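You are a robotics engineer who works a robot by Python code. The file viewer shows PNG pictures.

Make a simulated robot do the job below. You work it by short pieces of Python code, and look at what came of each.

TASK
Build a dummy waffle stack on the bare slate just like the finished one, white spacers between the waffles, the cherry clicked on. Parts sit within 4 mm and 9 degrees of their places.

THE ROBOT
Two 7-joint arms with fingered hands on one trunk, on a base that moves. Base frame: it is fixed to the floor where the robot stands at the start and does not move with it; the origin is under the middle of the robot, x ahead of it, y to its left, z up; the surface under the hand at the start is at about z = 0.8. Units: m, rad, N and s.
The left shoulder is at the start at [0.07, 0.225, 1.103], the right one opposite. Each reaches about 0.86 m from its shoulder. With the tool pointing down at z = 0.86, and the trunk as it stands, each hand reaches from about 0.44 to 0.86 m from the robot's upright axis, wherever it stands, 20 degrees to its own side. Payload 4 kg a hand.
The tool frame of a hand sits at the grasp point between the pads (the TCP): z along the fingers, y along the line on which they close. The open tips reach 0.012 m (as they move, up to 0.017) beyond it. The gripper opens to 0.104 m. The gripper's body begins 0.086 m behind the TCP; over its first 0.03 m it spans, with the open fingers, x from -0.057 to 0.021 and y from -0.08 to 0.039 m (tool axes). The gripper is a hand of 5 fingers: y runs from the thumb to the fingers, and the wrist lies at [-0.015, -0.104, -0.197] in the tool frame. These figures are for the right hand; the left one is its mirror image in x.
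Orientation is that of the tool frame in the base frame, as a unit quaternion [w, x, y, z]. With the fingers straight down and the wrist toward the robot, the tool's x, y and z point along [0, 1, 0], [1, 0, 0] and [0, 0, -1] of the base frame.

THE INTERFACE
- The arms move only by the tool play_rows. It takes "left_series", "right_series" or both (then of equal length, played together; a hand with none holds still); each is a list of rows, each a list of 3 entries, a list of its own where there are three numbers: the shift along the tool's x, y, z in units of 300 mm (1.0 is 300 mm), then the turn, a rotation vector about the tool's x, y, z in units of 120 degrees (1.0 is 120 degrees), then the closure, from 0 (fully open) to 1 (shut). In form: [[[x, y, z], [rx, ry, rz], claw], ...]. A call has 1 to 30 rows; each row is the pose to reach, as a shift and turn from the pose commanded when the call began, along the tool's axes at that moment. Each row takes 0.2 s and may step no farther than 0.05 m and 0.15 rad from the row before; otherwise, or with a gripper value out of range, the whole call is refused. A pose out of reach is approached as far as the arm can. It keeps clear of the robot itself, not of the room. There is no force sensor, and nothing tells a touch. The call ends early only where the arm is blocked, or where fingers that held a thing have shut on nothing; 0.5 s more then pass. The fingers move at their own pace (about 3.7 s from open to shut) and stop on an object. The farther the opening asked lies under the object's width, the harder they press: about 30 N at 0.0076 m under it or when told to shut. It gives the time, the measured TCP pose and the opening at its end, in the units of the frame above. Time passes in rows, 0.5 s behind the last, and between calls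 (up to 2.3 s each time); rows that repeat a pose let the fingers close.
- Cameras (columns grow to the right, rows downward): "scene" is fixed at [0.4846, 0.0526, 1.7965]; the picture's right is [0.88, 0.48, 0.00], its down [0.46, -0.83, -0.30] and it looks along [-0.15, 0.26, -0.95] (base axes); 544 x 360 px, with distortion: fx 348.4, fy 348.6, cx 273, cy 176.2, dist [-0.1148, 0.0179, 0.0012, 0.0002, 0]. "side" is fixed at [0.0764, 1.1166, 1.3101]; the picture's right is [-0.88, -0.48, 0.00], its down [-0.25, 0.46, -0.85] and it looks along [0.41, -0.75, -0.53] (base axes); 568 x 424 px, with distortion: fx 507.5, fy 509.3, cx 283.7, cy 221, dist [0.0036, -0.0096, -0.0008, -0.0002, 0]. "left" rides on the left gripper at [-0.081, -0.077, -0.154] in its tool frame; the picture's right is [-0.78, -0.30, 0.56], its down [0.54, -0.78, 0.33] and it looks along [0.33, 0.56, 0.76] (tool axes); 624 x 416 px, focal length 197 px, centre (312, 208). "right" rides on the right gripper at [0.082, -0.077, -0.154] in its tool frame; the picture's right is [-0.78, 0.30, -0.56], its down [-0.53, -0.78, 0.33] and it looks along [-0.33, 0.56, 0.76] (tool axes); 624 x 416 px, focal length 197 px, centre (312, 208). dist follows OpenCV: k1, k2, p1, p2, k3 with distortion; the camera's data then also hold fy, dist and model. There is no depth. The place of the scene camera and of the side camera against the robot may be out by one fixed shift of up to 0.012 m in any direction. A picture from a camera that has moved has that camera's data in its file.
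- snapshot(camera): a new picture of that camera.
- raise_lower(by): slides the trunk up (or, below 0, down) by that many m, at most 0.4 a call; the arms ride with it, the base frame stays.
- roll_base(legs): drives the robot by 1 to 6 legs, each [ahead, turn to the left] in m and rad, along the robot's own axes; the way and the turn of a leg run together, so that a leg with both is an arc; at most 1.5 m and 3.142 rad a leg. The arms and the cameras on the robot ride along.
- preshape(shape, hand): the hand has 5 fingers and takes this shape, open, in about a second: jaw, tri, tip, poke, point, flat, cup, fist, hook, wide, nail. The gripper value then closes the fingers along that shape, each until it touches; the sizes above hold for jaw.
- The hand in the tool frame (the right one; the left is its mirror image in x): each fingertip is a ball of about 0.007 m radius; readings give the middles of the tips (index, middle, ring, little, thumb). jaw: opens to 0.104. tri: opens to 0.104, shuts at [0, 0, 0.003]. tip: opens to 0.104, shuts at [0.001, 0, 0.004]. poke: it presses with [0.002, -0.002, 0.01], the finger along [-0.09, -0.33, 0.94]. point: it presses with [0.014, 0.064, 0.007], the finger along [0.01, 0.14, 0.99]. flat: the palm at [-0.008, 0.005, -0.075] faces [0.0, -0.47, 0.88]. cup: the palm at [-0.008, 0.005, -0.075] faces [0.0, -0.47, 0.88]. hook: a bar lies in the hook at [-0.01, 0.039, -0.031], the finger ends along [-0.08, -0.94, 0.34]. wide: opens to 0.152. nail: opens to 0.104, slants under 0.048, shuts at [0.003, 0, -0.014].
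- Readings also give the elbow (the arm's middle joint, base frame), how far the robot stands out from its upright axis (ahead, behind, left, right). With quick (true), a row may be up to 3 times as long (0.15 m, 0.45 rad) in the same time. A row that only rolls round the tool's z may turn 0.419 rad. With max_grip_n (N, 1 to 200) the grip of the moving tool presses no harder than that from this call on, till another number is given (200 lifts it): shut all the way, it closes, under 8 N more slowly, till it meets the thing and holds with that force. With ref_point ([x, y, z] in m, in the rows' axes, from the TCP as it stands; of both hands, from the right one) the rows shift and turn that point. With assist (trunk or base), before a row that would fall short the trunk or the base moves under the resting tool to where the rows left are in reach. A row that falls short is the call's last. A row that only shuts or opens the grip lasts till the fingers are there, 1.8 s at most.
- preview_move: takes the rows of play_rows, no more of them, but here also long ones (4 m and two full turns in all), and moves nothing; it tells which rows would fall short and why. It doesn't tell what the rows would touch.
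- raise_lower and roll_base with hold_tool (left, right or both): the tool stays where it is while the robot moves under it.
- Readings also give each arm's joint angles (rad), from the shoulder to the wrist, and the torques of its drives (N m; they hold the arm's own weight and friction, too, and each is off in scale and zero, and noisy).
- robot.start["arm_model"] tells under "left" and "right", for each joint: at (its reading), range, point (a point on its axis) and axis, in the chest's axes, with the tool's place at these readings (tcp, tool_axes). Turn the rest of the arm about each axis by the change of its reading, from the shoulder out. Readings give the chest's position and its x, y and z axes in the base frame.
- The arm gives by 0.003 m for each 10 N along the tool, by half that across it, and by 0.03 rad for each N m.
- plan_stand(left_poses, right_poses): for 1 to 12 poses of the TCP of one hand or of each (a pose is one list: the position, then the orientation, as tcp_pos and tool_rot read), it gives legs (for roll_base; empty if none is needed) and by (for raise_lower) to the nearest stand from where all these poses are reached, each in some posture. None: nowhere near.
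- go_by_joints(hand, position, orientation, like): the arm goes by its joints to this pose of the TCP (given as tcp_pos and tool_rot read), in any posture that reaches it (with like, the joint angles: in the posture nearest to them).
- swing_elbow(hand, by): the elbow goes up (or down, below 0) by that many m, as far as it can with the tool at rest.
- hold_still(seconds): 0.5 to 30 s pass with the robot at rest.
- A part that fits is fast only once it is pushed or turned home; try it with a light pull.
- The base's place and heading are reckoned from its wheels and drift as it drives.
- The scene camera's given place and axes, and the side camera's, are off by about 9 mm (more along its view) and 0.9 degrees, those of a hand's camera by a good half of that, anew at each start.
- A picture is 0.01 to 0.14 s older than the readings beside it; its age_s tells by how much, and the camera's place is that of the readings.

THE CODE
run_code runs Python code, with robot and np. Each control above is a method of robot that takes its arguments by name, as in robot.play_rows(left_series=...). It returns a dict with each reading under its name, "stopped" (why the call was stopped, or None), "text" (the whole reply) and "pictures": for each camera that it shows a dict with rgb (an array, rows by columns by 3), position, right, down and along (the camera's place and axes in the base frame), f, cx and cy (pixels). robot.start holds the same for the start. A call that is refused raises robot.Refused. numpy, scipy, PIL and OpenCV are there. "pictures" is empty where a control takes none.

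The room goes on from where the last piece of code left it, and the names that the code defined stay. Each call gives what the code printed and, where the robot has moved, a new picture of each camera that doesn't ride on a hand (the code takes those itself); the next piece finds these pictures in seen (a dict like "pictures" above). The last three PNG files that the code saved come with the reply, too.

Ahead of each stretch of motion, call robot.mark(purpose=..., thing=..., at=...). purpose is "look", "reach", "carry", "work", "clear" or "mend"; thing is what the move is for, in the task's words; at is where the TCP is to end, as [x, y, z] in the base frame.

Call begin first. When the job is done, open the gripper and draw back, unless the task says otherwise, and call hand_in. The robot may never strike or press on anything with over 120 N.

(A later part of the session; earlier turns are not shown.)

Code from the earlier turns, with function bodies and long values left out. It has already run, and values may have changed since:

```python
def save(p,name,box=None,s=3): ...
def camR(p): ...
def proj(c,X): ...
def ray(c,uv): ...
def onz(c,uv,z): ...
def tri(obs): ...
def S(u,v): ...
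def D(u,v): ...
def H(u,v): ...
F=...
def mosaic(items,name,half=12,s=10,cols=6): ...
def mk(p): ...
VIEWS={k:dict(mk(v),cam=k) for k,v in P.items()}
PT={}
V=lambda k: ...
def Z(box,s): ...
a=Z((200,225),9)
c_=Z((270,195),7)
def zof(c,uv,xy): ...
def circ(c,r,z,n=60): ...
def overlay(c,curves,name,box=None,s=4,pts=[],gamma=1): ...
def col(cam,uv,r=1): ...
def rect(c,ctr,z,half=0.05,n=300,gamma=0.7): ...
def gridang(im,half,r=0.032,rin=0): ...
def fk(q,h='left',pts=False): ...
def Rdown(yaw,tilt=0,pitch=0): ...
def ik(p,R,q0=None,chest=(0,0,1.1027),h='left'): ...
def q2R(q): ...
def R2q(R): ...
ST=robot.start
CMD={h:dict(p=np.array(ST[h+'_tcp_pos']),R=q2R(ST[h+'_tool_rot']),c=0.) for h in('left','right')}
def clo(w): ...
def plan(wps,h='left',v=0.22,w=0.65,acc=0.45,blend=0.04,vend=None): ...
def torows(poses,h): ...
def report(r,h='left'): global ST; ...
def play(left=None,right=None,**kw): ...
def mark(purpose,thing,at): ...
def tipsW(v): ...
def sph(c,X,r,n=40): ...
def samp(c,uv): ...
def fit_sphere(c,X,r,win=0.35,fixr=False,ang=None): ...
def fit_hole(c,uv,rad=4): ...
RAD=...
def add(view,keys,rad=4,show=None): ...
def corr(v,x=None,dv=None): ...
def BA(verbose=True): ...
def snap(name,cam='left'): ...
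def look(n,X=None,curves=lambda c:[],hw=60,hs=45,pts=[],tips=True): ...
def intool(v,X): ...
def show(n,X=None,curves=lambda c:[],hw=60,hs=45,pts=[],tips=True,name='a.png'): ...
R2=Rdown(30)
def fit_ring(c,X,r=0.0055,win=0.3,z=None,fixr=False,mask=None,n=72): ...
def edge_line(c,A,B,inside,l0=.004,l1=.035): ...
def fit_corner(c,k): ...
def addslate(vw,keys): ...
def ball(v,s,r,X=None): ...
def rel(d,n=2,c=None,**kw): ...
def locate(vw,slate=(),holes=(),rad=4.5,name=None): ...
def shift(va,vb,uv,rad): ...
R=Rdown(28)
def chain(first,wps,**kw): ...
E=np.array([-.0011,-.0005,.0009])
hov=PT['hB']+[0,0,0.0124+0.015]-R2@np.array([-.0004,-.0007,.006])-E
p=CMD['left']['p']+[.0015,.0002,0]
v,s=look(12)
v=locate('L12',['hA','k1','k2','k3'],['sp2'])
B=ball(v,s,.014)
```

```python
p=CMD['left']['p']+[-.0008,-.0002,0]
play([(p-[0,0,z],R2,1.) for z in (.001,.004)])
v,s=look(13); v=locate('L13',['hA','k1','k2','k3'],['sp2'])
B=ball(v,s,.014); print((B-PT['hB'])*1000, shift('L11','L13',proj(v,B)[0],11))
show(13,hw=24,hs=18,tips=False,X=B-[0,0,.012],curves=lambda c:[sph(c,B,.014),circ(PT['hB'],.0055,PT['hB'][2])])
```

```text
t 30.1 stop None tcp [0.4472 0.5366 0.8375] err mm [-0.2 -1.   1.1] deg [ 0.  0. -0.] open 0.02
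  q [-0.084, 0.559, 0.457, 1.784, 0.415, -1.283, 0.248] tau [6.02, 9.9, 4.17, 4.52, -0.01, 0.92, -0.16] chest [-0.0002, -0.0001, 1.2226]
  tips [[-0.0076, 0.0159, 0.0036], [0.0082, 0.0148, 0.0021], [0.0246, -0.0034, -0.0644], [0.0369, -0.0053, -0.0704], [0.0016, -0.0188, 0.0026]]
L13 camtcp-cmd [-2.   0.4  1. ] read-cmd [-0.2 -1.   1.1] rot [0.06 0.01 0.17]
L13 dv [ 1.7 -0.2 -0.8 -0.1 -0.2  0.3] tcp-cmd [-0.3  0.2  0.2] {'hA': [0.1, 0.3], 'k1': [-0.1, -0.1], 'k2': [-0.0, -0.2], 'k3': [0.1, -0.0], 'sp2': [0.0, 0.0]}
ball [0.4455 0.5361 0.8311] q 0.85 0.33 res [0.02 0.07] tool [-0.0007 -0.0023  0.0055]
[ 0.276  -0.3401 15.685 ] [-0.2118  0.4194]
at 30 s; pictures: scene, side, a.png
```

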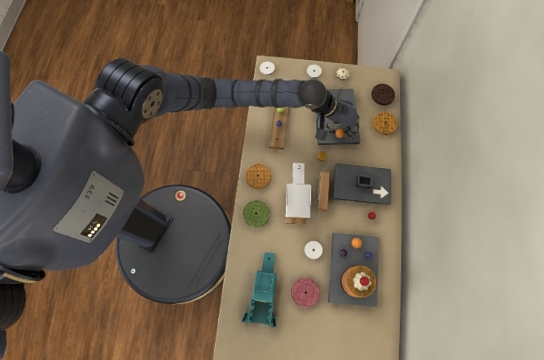

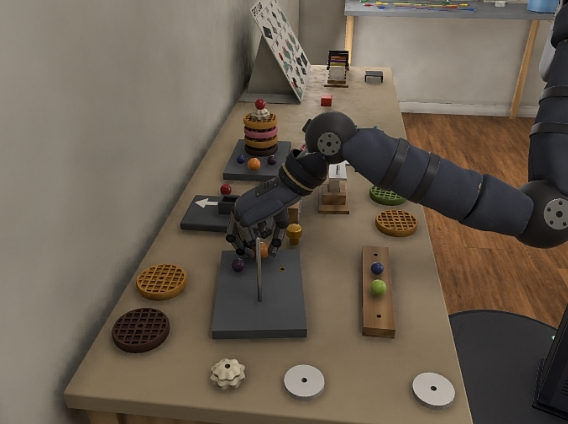

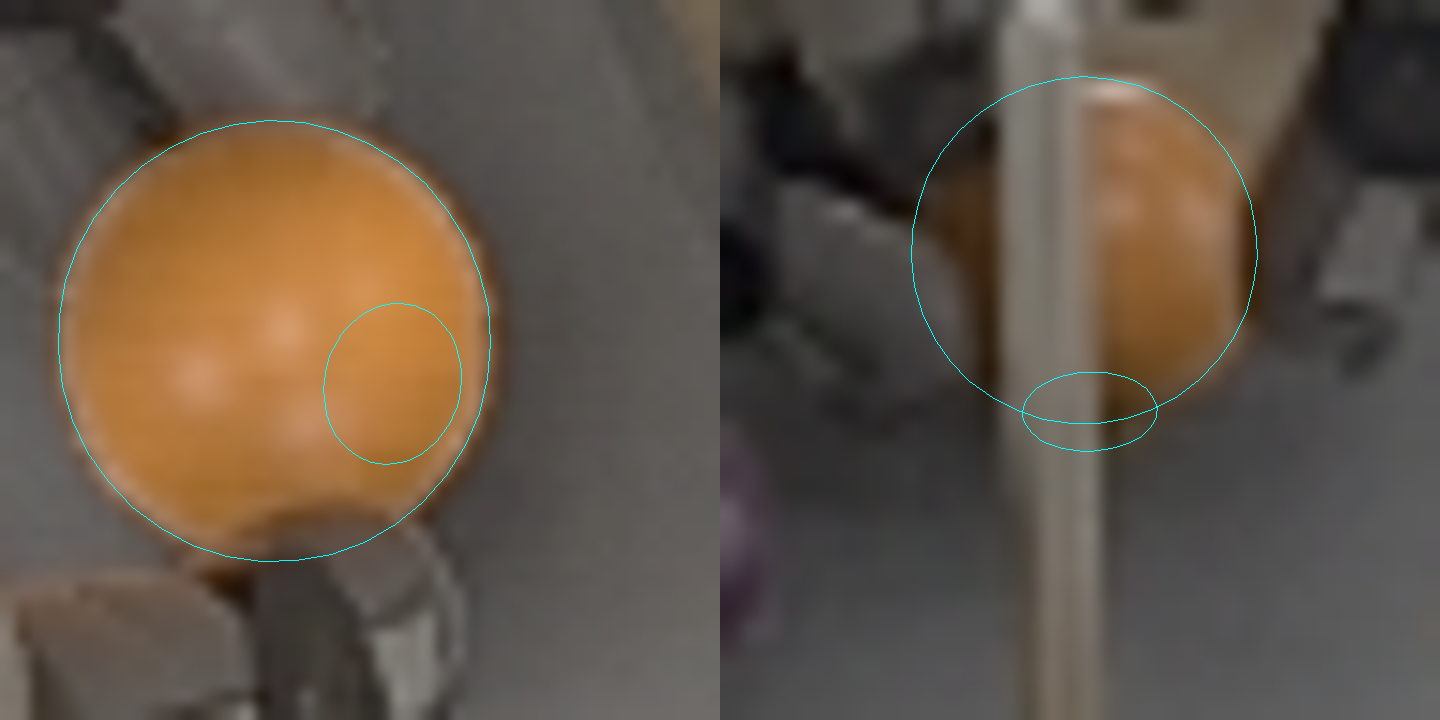

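```python
sc=snap('T13','scene')
Xb=tri([(s,fit_sphere(s,PT['blue2'],.0095,fixr=True)[0]),(sc,fit_sphere(sc,PT['blue2'],.0095,fixr=True)[0])]); print(Xb,PT['blue2']); Xb[2]=PT['blue'][2]
p=CMD['left']['p']-[0,0,.0048]
mark('work','orange',p)
play([(p+[0,0,.002],R2,1.),(p,R2,1.),(p,R2,clo(.036))])
R=Rdown(26); g=Xb-R@np.array([-.0005,-.0005,.007])-np.array([.0003,-.0002,.0012])
mark('reach','blueberry',g)
play(plan([(p+[0,0,.055],None,None),(g+[0,0,.06],R,clo(.034)),(g,None,None)],blend=[.025,.03]))
v,s=look(14,curves=lambda c:[sph(c,Xb,.0095)],hw=45,hs=36)
v=locate('L14',['hA','k1','k2'],['gold1'],rad=11,name='c.png')
uv,rr,q=fit_sphere(v,Xb,.0095); X=onz(v,uv,Xb[2]); print(X,rr,q,intool(v,X))
overlay(v,[],'b.png',s=2,pts=list(PT.values()))
```

```text
[0.266  0.479  0.8226] [0.2675 0.4793 0.8229]
t 32.0 stop None tcp [0.4477 0.5382 0.8334] err mm [0.3 0.6 1.8] deg [-0.06 -0.1  -0.  ] open 0.0351
  q [-0.084, 0.553, 0.454, 1.775, 0.412, -1.271, 0.246] tau [6.67, 10.45, 3.91, 4.82, 0.08, 0.76, -0.16] chest [-0.0003, -0.0002, 1.2226]
  tips [[-0.009, 0.0258, 0.0042], [0.0078, 0.0254, 0.0031], [0.0257, -0.0058, -0.058], [0.037, -0.0074, -0.0625], [-0.0002, -0.0267, 0.0036]]
t 34.3 stop None tcp [0.2644 0.4795 0.829 ] err mm [-1.6 -0.3  0.3] deg [-0.1   0.06 -0.01] open 0.0338
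  q [-0.634, 0.225, 0.791, 2.257, 0.586, -1.206, 0.031] tau [-1.58, 4.75, 3.51, 4.59, 0.14, 0.93, -0.22] chest [-0.0006, -0.0004, 1.2226]
  tips [[-0.0089, 0.024, 0.0035], [0.0078, 0.0254, 0.0031], [0.025, -0.0068, -0.055], [0.0366, -0.0085, -0.0623], [0.0004, -0.026, 0.0029]]
L14 camtcp-cmd [-3.1 -2.2  2.1] read-cmd [-1.6 -0.3  0.3] rot [ 0.03  0.1  -0.03]
L14 dv [ 1.3  1.9 -0.7 -0.1  0.2  0.6] tcp-cmd [-1.8 -0.3  1.4] {'hA': [0.1, -0.0], 'k1': [-0.1, 0.5], 'k2': [-0.0, -0.1], 'gold1': [-0.0, -0.1]}
[0.2661 0.4792 0.8229] 0.009724456103383078 0.9041095890410958 [-0.0012  0.0016  0.0072]
at 34 s; pictures: scene, side, a.png, c.png, b.png
```

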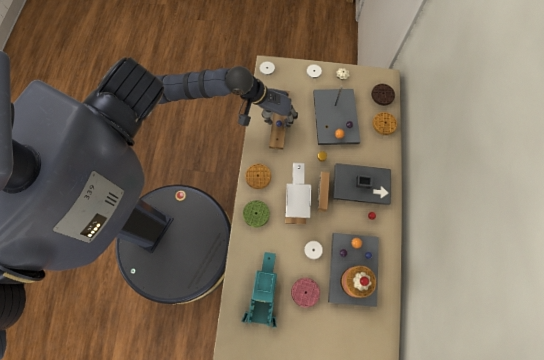

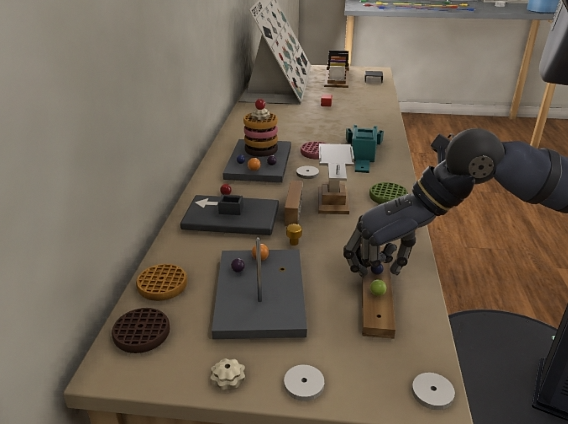

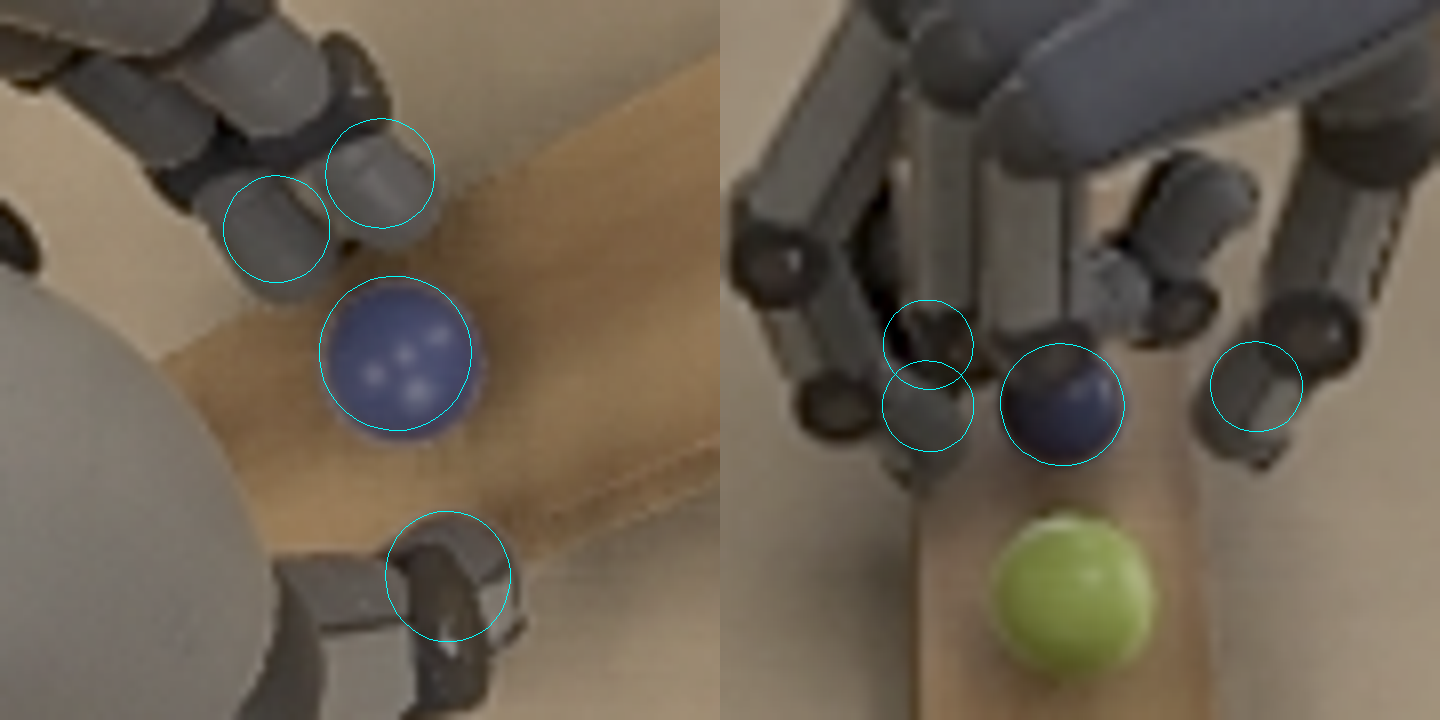

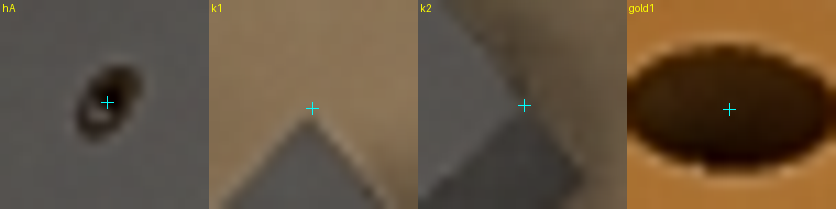

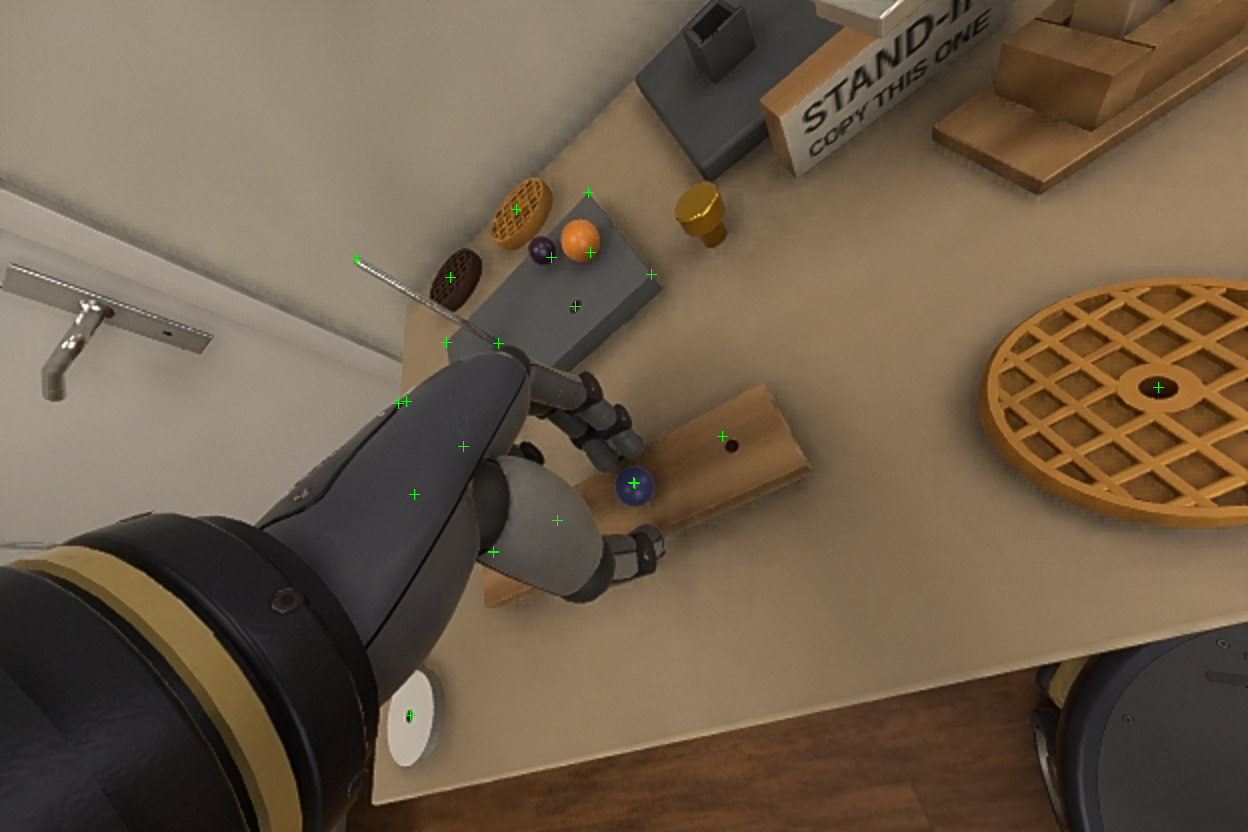

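```python
p=CMD['left']['p']+R@np.array([-.0007,.0025,0])
mark('reach','blueberry',p)
play([(p,R,clo(.029)),(p,R,1.)],max_grip_n=8)
assert 0.006<ST['left_opening']<0.02
E=np.array([-.0013,-.0002,.0004]); R2=Rdown(45)
hov=PT['hA']+[0,0,0.0084+0.0145]-R2@np.array([-.0005,-.001,.007])-E
mark('carry','blueberry',hov-[0,0,.0145])
play(chain([(p+[0,0,z],R,1.) for z in (0.004,0.012)],[(p+[0,0,.05],None,None),(hov+[0,0,.03],R2,None),(hov,None,None)],blend=[.02,.02]))
v,s=look(15); v=locate('L15',['k1','k2','k3'],[],name='c.png')
B=ball(v,s,.0095); print((B-PT['hA'])*1000,fit_ring(v,PT['hA'],fixr=True,r=.0054),PT['hA'])
show(15,hw=24,hs=18,tips=False,X=B-[0,0,.012],curves=lambda c:[sph(c,B,.0095),circ(B,.002,B[2]-.018),circ(PT['hA'],.0055,PT['hA'][2])])
overlay(v,[],'b.png',s=2,pts=list(PT.values()))
```

```text
t 36.2 stop None tcp [0.2678 0.4803 0.8296] err mm [-0.7 -0.   0.9] deg [-0.04  0.16  0.09] open 0.0117
  q [-0.623, 0.232, 0.785, 2.253, 0.581, -1.213, 0.037] tau [-0.77, 4.64, 3.47, 4.18, 0.2, 0.86, -0.18] chest [-0.0003, -0.0002, 1.2226]
  tips [[-0.009, 0.012, 0.0032], [0.0094, 0.0111, 0.0043], [0.0254, -0.0066, -0.0582], [0.0356, -0.0074, -0.0649], [0.0, -0.0163, 0.0031]]
t 38.5 stop None tcp [0.4028 0.5464 0.8473] err mm [1.4 0.8 2.3] deg [ 0.15  0.06 -0.18] open 0.0111
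  q [-0.145, 0.471, 0.548, 1.922, 0.244, -1.403, 0.433] tau [5.38, 9.16, 3.76, 5.08, -0.14, 0.74, -0.16] chest [-0.0002, -0.0003, 1.2226]
  tips [[-0.009, 0.012, 0.0032], [0.0087, 0.0101, 0.0039], [0.0244, -0.0035, -0.0648], [0.0373, -0.0057, -0.0708], [0.0, -0.0163, 0.0031]]
L15 camtcp-cmd [ 0.2  1.1 -0. ] read-cmd [1.4 0.8 2.3] rot [0.09 0.02 0.01]
L15 dv [0.5 0.2 1.1 0.  0.1 0.3] tcp-cmd [0.7 1.3 1.1] {'k1': [0.2, 0.0], 'k2': [-0.1, -0.3], 'k3': [-0.1, 0.6]}
ball [0.4005 0.5462 0.8384] q 0.74 0.3 res [-0.03 -0.38] tool [ 0.0007 -0.0016  0.0077]
[ 0.7571  1.9279 22.8916] (array([0.4   , 0.544 , 0.8155]), np.float64(0.0054), 0.9176311728395062) [0.3998 0.5443 0.8155]
at 38 s; pictures: scene, side, c.png, a.png, b.png
```

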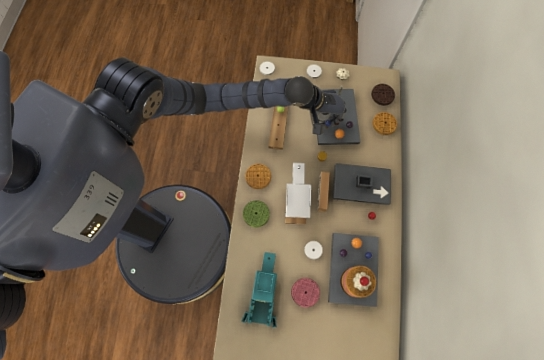

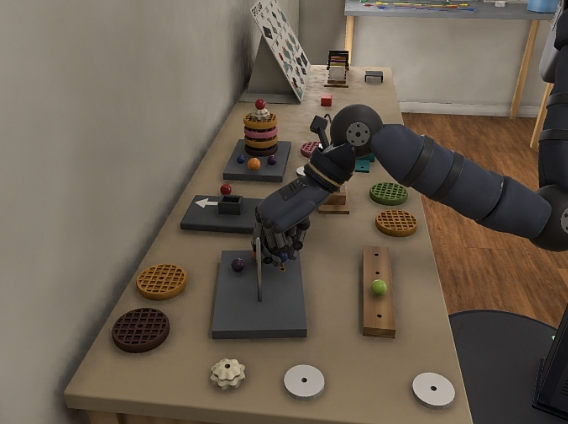

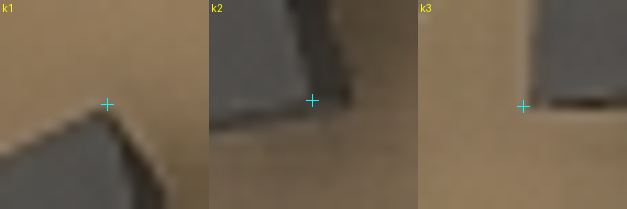

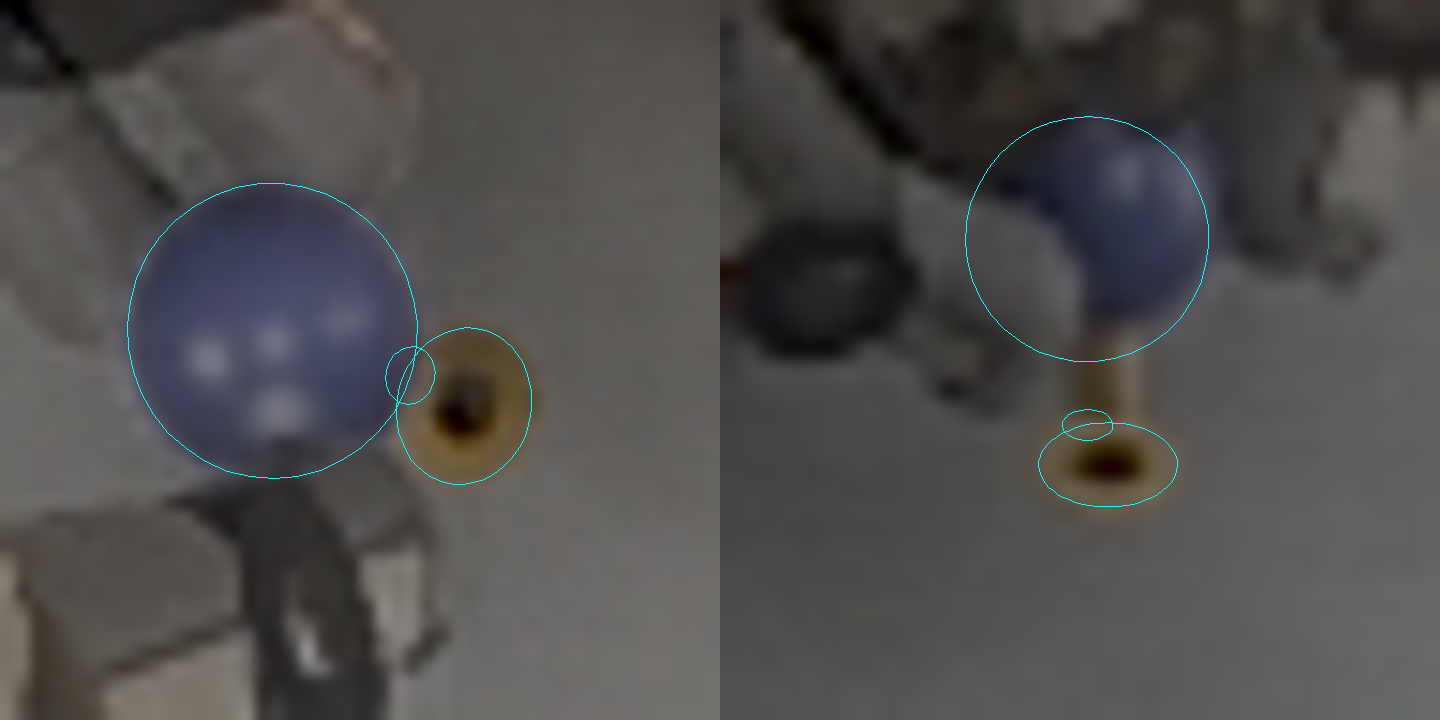

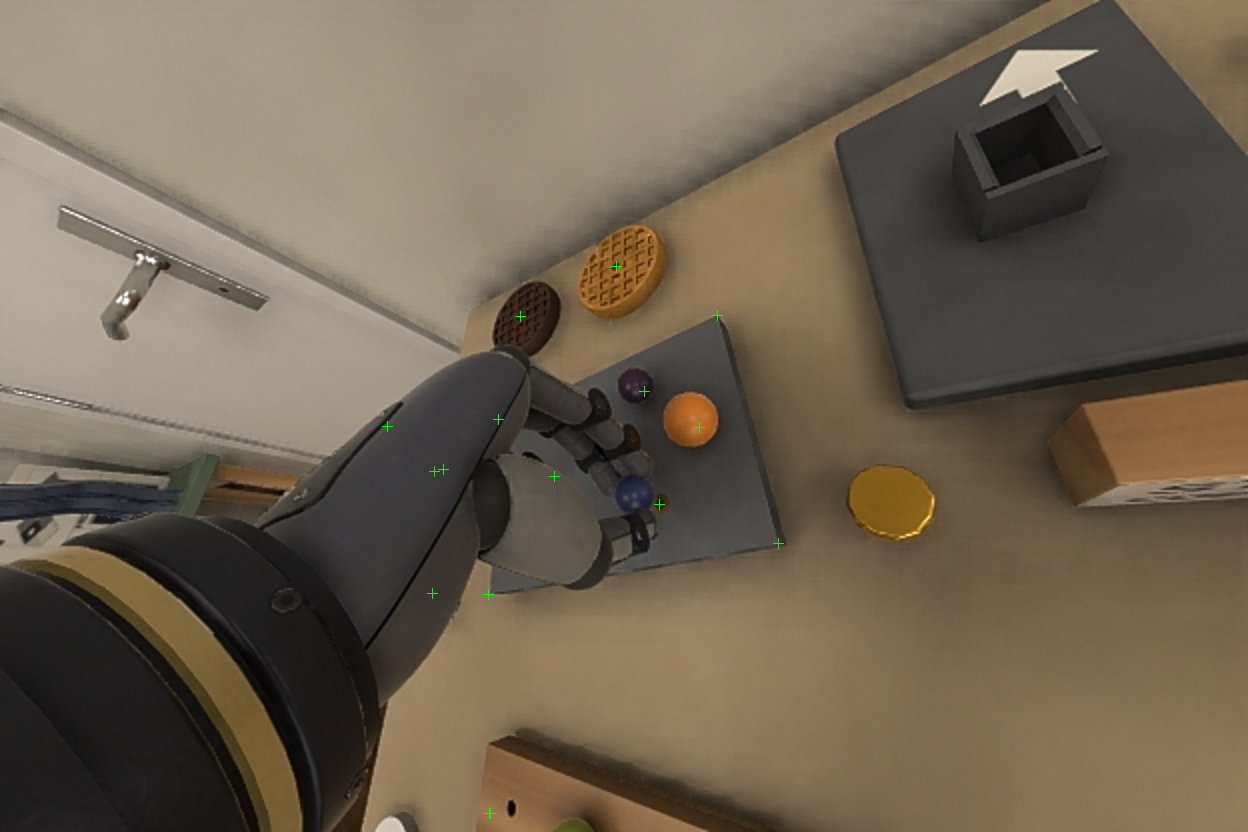

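```python
uvs=proj(s,B)[0]+np.array([25,-33])/20; uvl=fit_sphere(v,B,.0095,fixr=True)[0]
B2=tri([(v,uvl),(s,uvs)]); print((B2-PT['hA'])*1000,intool(v,B2),proj(v,B2)-uvl)
T=tri([(s,proj(s,B-[0,0,.018])[0]+np.array([17,-17])/20),(v,proj(v,B-[0,0,.018])[0]+np.array([2,7])/15)]); print((T-PT['hA'])*1000)
show(15,hw=15,hs=12,tips=False,X=B2-[0,0,.014],curves=lambda c:[sph(c,B2,.0095),circ(B2,.002,B2[2]-.018)])
show(15,hw=15,hs=12,tips=False,X=B2-[0,0,.014],name='b.png')
```

```text
[ 0.0925 -0.0352 25.1803] [-0.0002 -0.0035  0.0054] [[0.0306 0.4542]]
[0.1559 0.7427 6.0739]
at 38 s; pictures: a.png, b.png
```

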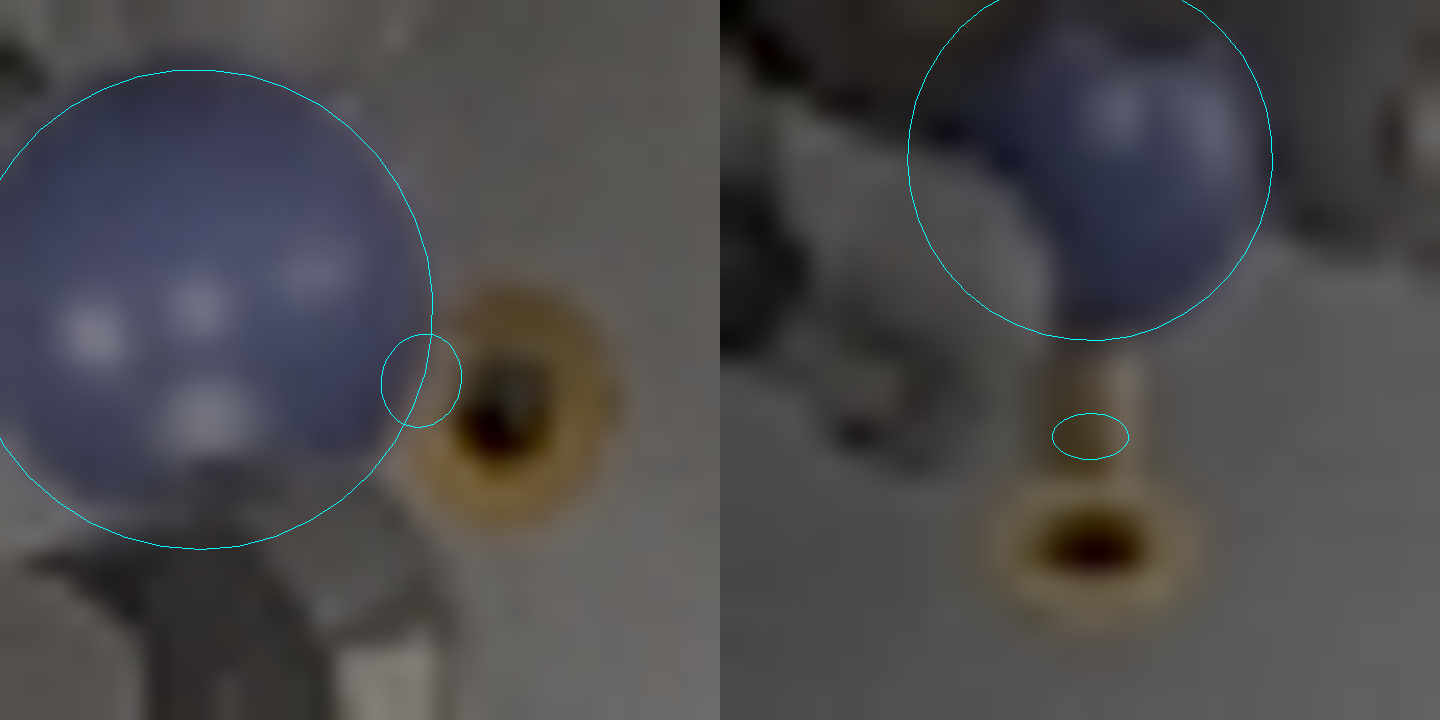

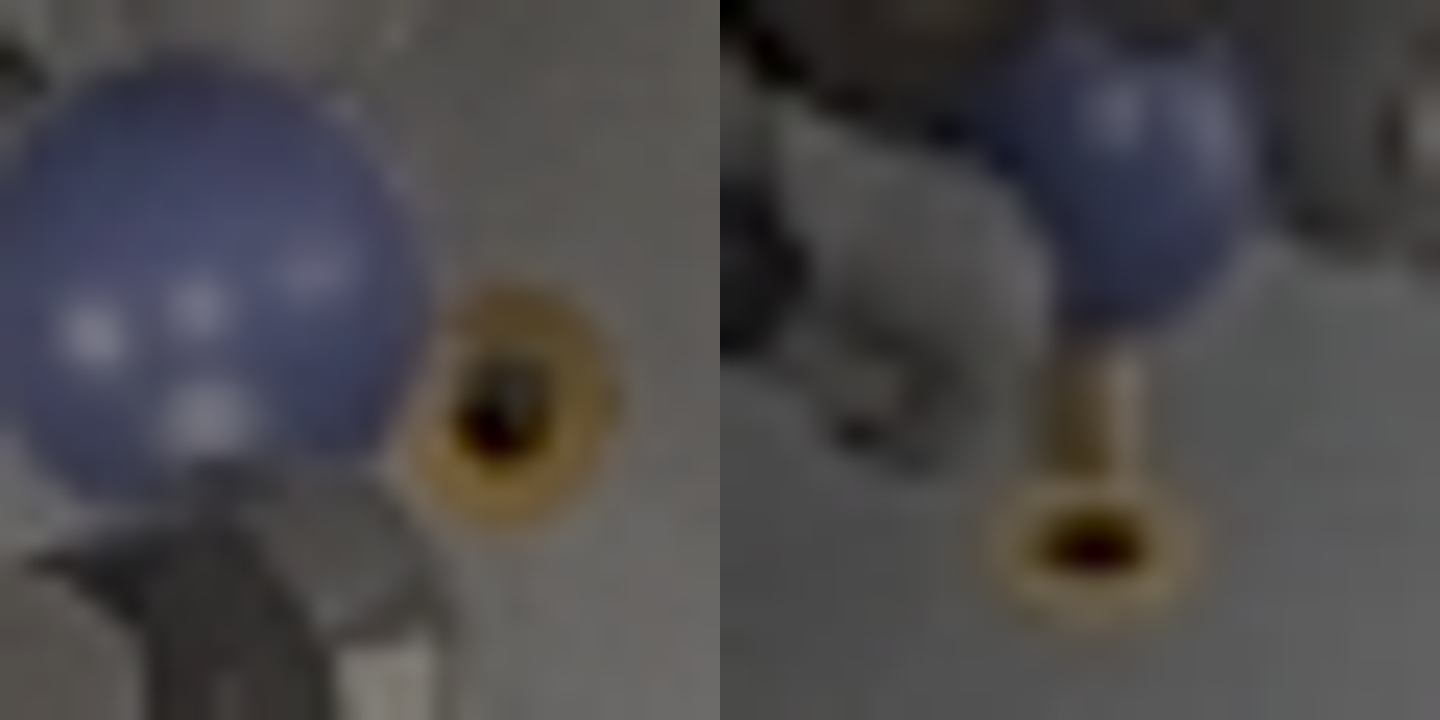

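```python
p=CMD['left']['p']+[-.0001,-.0005,0]; Bt=intool(v,B2)
play([(p-[0,0,z],R2,1.) for z in (.003,.0065,.0095)])
v,s=look(16); v=locate('L16',['k1','k2','k3'],[])
B=v['tcp']+v['Rt']@Bt; print((B-PT['hA'])*1000, shift('L15','L16',proj(v,B)[0],8))
show(16,hw=24,hs=18,tips=False,X=B-[0,0,.012],curves=lambda c:[sph(c,B,.0095),circ(PT['hA'],.0055,PT['hA'][2])])
```

```text
t 39.3 stop None tcp [0.4022 0.5449 0.8368] err mm [ 0.9 -0.2  1.3] deg [ 0.21 -0.09 -0.18] open 0.0104
  q [-0.155, 0.457, 0.545, 1.911, 0.234, -1.375, 0.433] tau [5.5, 8.65, 3.08, 4.31, -0.16, 0.78, -0.12] chest [-0.0002, -0.0002, 1.2226]
  tips [[-0.0076, 0.0107, 0.005], [0.0087, 0.0101, 0.0039], [0.0244, -0.0035, -0.0648], [0.0373, -0.0057, -0.0708], [0.0, -0.0163, 0.0031]]
L16 camtcp-cmd [-0.5  0.8  2.1] read-cmd [ 0.9 -0.2  1.3] rot [ 0.26 -0.13 -0.1 ]
L16 dv [ 0.6 -0.  -0.5  0.   0.2  0.3] tcp-cmd [0.1 0.8 1.5] {'k1': [0.2, 0.2], 'k2': [-0.0, -0.5], 'k3': [-0.1, 0.3]}
[-0.6309 -1.0259 16.1242] [0.1786 0.0699]
at 39 s; pictures: scene, side, a.png
```

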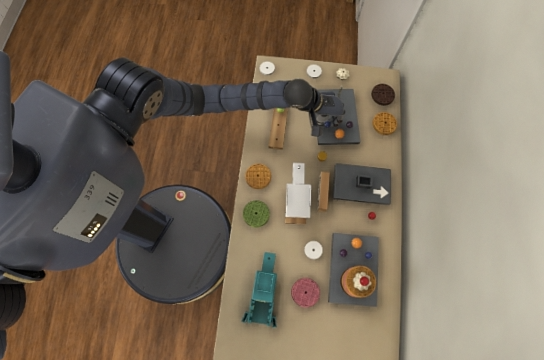

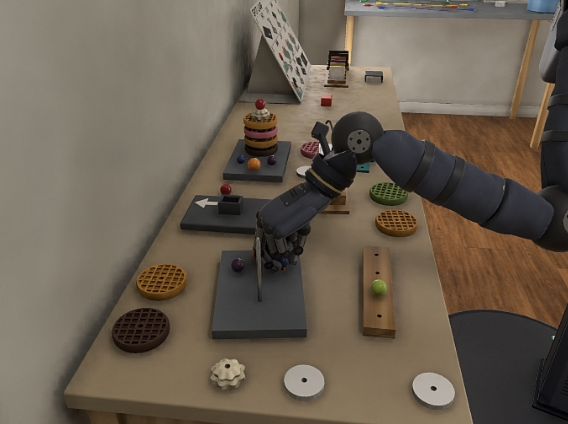

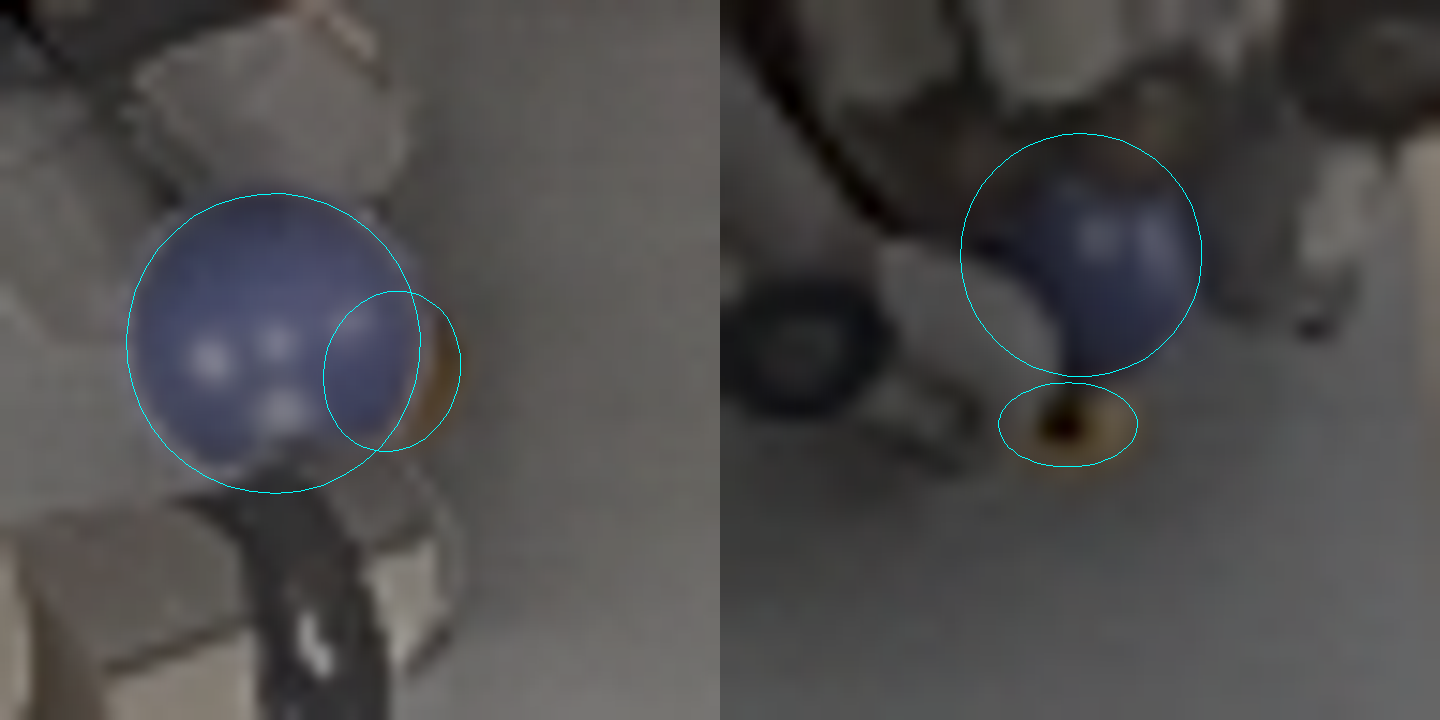

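```python
p=CMD['left']['p']+[.0005,.0005,0]
mark('work','blueberry',p-[0,0,.008])
play([(p-[0,0,z],R2,1.) for z in (.002,.0055,.008)])
v,s=look(17); v=locate('L17',['k1','k2','k3'],[])
B=v['tcp']+v['Rt']@Bt; sh=shift('L15','L17',proj(v,B)[0],8); print((B-PT['hA'])*1000,sh)
show(17,hw=24,hs=18,tips=False,X=B,curves=lambda c:[sph(c,PT['hA']+[0,0,.0084],.0095)])
A=[];bb=[]
for vw,uv in [('scene',S(770,135)),('scene',S(836,5)),('L10',H(0,65)),('L14',H(0,180)),('L15',H(0,108)),('L4',H(0,358))]:
    c=V(vw); d=ray(c,uv)[0][:2]; n=np.array([-d[1],d[0]])/np.linalg.norm(d); A.append(n); bb.append(n@c['t'][:2])
W=np.linalg.lstsq(np.array(A),np.array(bb),rcond=None)[0]; N=np.array([.9252,.3795]); print(W,W@N,np.array(A)@W-bb)
print('table edge',onz(V('scene'),[S(798,160),S(797,1300)],0.799)[:,:2]@N)
c=V('L15'); overlay(c,[np.array([[W[0],W[1],z] for z in np.linspace(0,1.2,20)])],'b.png',(0,0,312,260),4,gamma=1.6)
c=V('T1'); overlay(c,[np.array([[W[0],W[1],z] for z in np.linspace(0,.9,20)])],'c.png',(330,0,470,110),7,gamma=1.6)
```

```text
t 40.4 stop None tcp [0.4017 0.5451 0.8304] err mm [-0.1 -0.5  2.9] deg [ 0.27 -0.24 -0.28] open 0.0099
  q [-0.159, 0.45, 0.541, 1.894, 0.227, -1.353, 0.431] tau [4.17, 8.3, 3.03, 3.42, -0.2, 0.29, -0.22] chest [-0.0006, 0.0006, 1.2216]
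  tips [[-0.0078, 0.0108, 0.0037], [0.0087, 0.0101, 0.0039], [0.0244, -0.0035, -0.0648], [0.0373, -0.0057, -0.0708], [0.001, -0.0169, 0.0026]]
L17 camtcp-cmd [-1.  -0.4  3.3] read-cmd [-0.1 -0.5  2.9] rot [ 0.27  0.03 -0.11]
L17 dv [ 0.8  1.4 -0.9 -0.2 -0.3  0.6] tcp-cmd [-0.1  1.   2.4] {'k1': [-0.1, -0.1], 'k2': [-0.1, -0.1], 'k3': [0.5, 0.4]}
[-0.3941 -0.3464  9.0025] [-0.136   0.4075]
[0.4973 0.9749] 0.8301007467117479 [-0.0015 -0.0025 -0.0031  0.0023  0.0013  0.0034]
table edge [0.8168 0.8189]
at 40 s; pictures: scene, side, a.png, b.png, c.png
```

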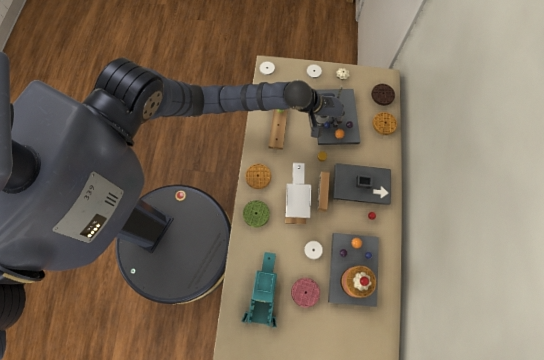

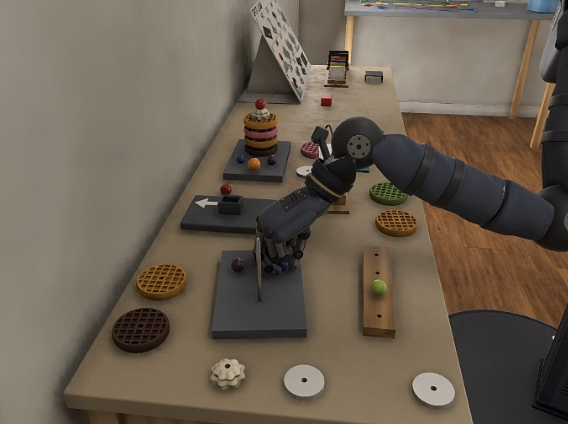

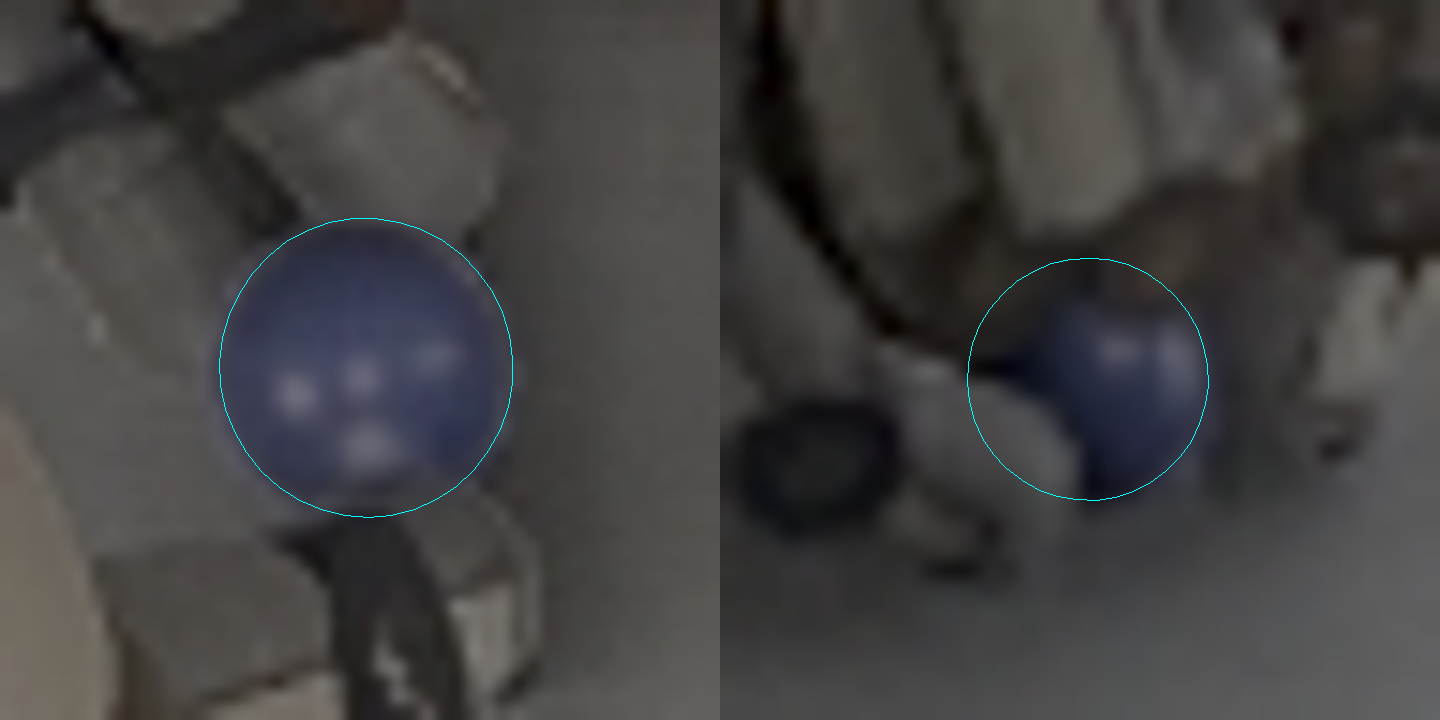

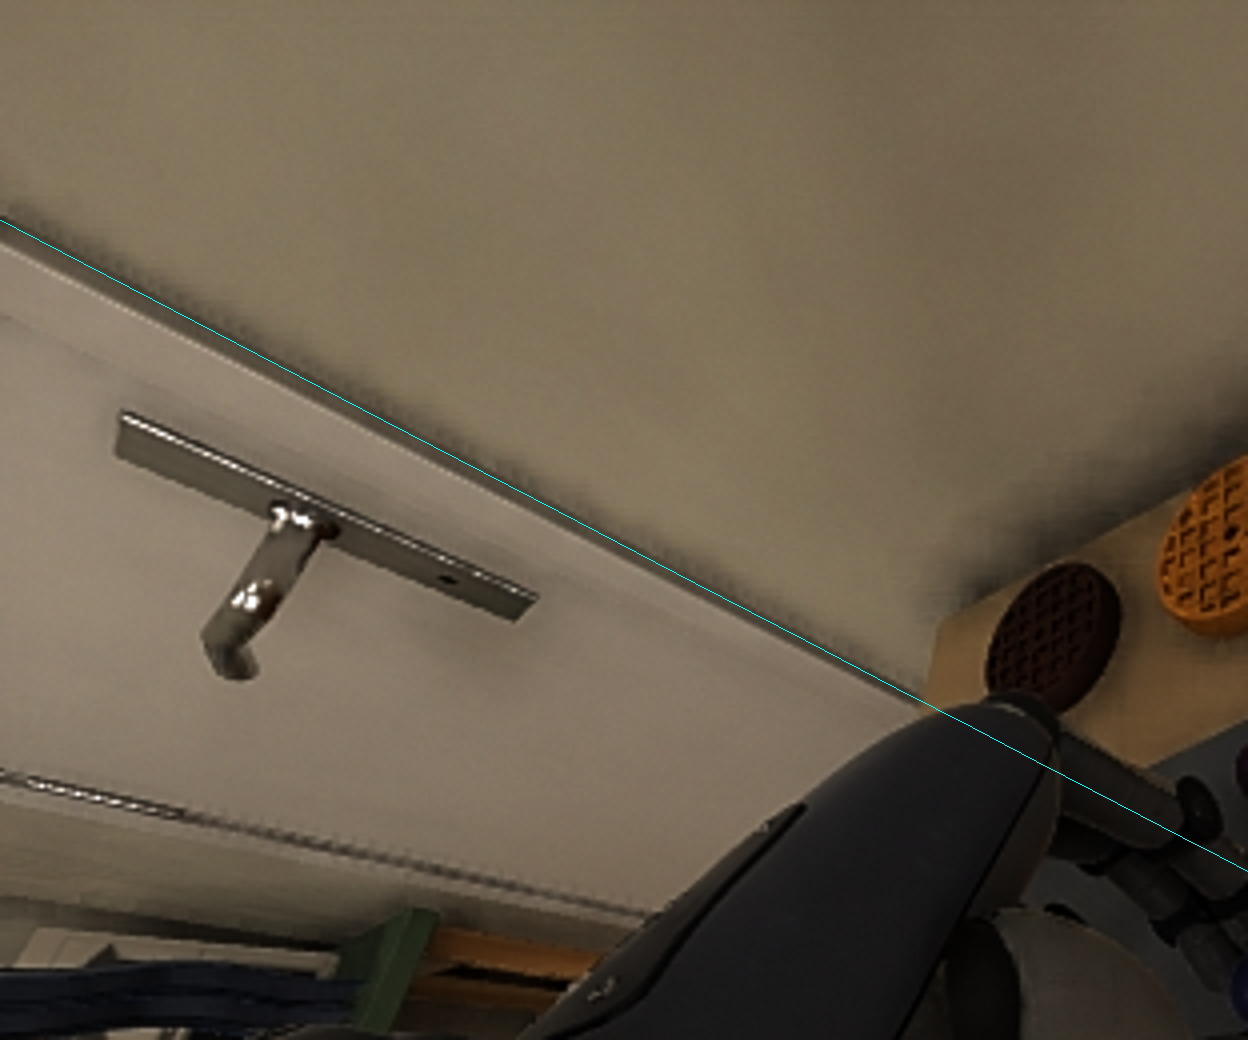

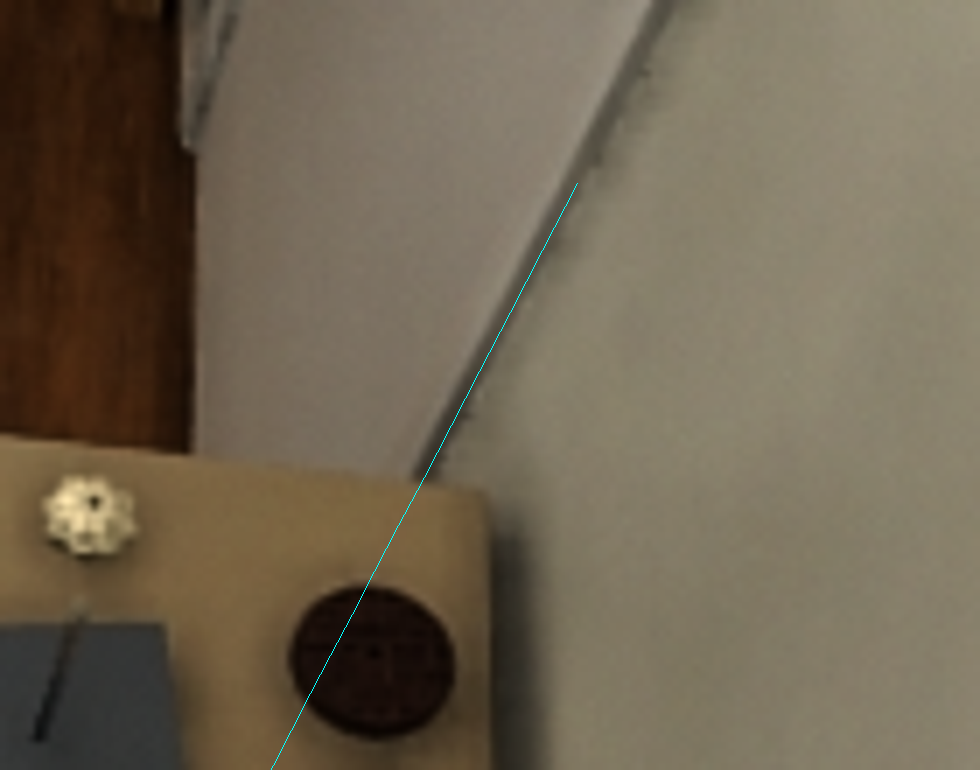

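```python
p=CMD['left']['p']+[0,0,.0015]
mark('clear','blueberry',p)
play([(p,R2,clo(.028))])
R=Rdown(72); g=np.r_[PT['choc'][:2],0.817]-R@np.array([0,-.001,0])
L=plan([(p+[0,0,.06],None,None),(np.array([.45,.585,.955]),Rdown(55),clo(.055)),(g+[-.004,0,.10],R,clo(.088)),(g,None,clo(.094))],blend=[.025,.05,.05])
print(robot.preview_move(left_series=torows(L,'left'))['text'],len(L))
print(ST['left_opening'])
```

```text
t 41.1 stop None tcp [0.4017 0.5454 0.8301] err mm [-0.1 -0.2  1.1] deg [ 0.15  0.06 -0.18] open 0.0159
  q [-0.159, 0.45, 0.541, 1.895, 0.229, -1.356, 0.431] tau [4.6, 9.19, 3.13, 4.48, -0.02, 0.81, -0.19] chest [0.0005, 0.0007, 1.2223]
  tips [[-0.0078, 0.0138, 0.004], [0.0091, 0.0133, 0.0043], [0.0244, -0.0035, -0.0648], [0.0373, -0.0057, -0.0708], [0.001, -0.0186, 0.0033]]
every row is in reach
left fingertips at the last pose, as now bent (base frame): [[0.524, 0.761, 0.814], [0.508, 0.765, 0.814], [0.486, 0.752, 0.883], [0.474, 0.754, 0.888], [0.504, 0.728, 0.815]] 16
0.0159
at 41 s; pictures: scene, side
```

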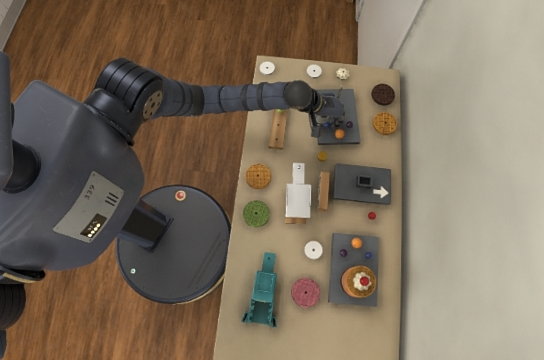

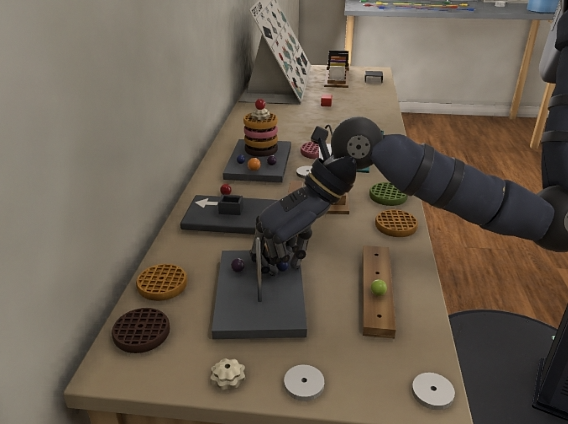

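```python
mark('reach','chocolate waffle',g)
L=chain([(p,R2,clo(.031))],[(p+[0,0,.06],None,None),(np.array([.45,.585,.955]),Rdown(55),clo(.055)),(g+[-.004,0,.10],R,clo(.094)),(g,None,None)],blend=[.025,.05,.05])
play(L)
v,s=look(18,curves=lambda c:[circ(PT['choc'],.038,.8125),circ(PT['choc'],.038,.799)],hw=72,hs=60,pts=[PT['choc']])
overlay(v,[],'b.png',s=2,pts=list(PT.values()),gamma=.8)
for k,h,r_ in [('blue','hA',.0095),('orange','hB',.014),('purple','hC',.0105)]:
    X=PT[h]+[0,0,r_-.0012]; print(k,fit_sphere(s,X,r_,fixr=True),proj(s,X))
```

```text
t 45.3 stop None tcp [0.5126 0.7482 0.8167] err mm [ 0.9  0.2 -0.3] deg [-0.04 -0.23 -0.19] open 0.0937
  q [0.654, 0.726, 0.272, 0.656, -0.024, -1.004, 0.663] tau [12.15, 12.45, 1.61, 5.47, -0.16, 0.69, -0.1] chest [0.0006, 0.0007, 1.2223]
  tips [[-0.0091, 0.0544, 0.0033], [0.0095, 0.0537, 0.0044], [0.0254, -0.0065, -0.0555], [0.0364, -0.0085, -0.0621], [-0.0002, -0.0553, 0.0029]]
L18 camtcp-cmd [-1.4  0.5  0.3] read-cmd [ 0.9  0.2 -0.3] rot [-0.03 -0.16 -0.12]
blue (array([282.1725, 264.7647]), np.float64(0.0095), 0.6843800322061191) [[281.8922 264.5068]]
orange (array([259.7782, 251.6865]), np.float64(0.014), 0.5744949494949495) [[259.8019 251.6404]]
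purple (array([237.373 , 264.9529]), np.float64(0.0105), 0.6567164179104477) [[237.3574 264.8444]]
at 45 s; pictures: scene, side, a.png, b.png
```

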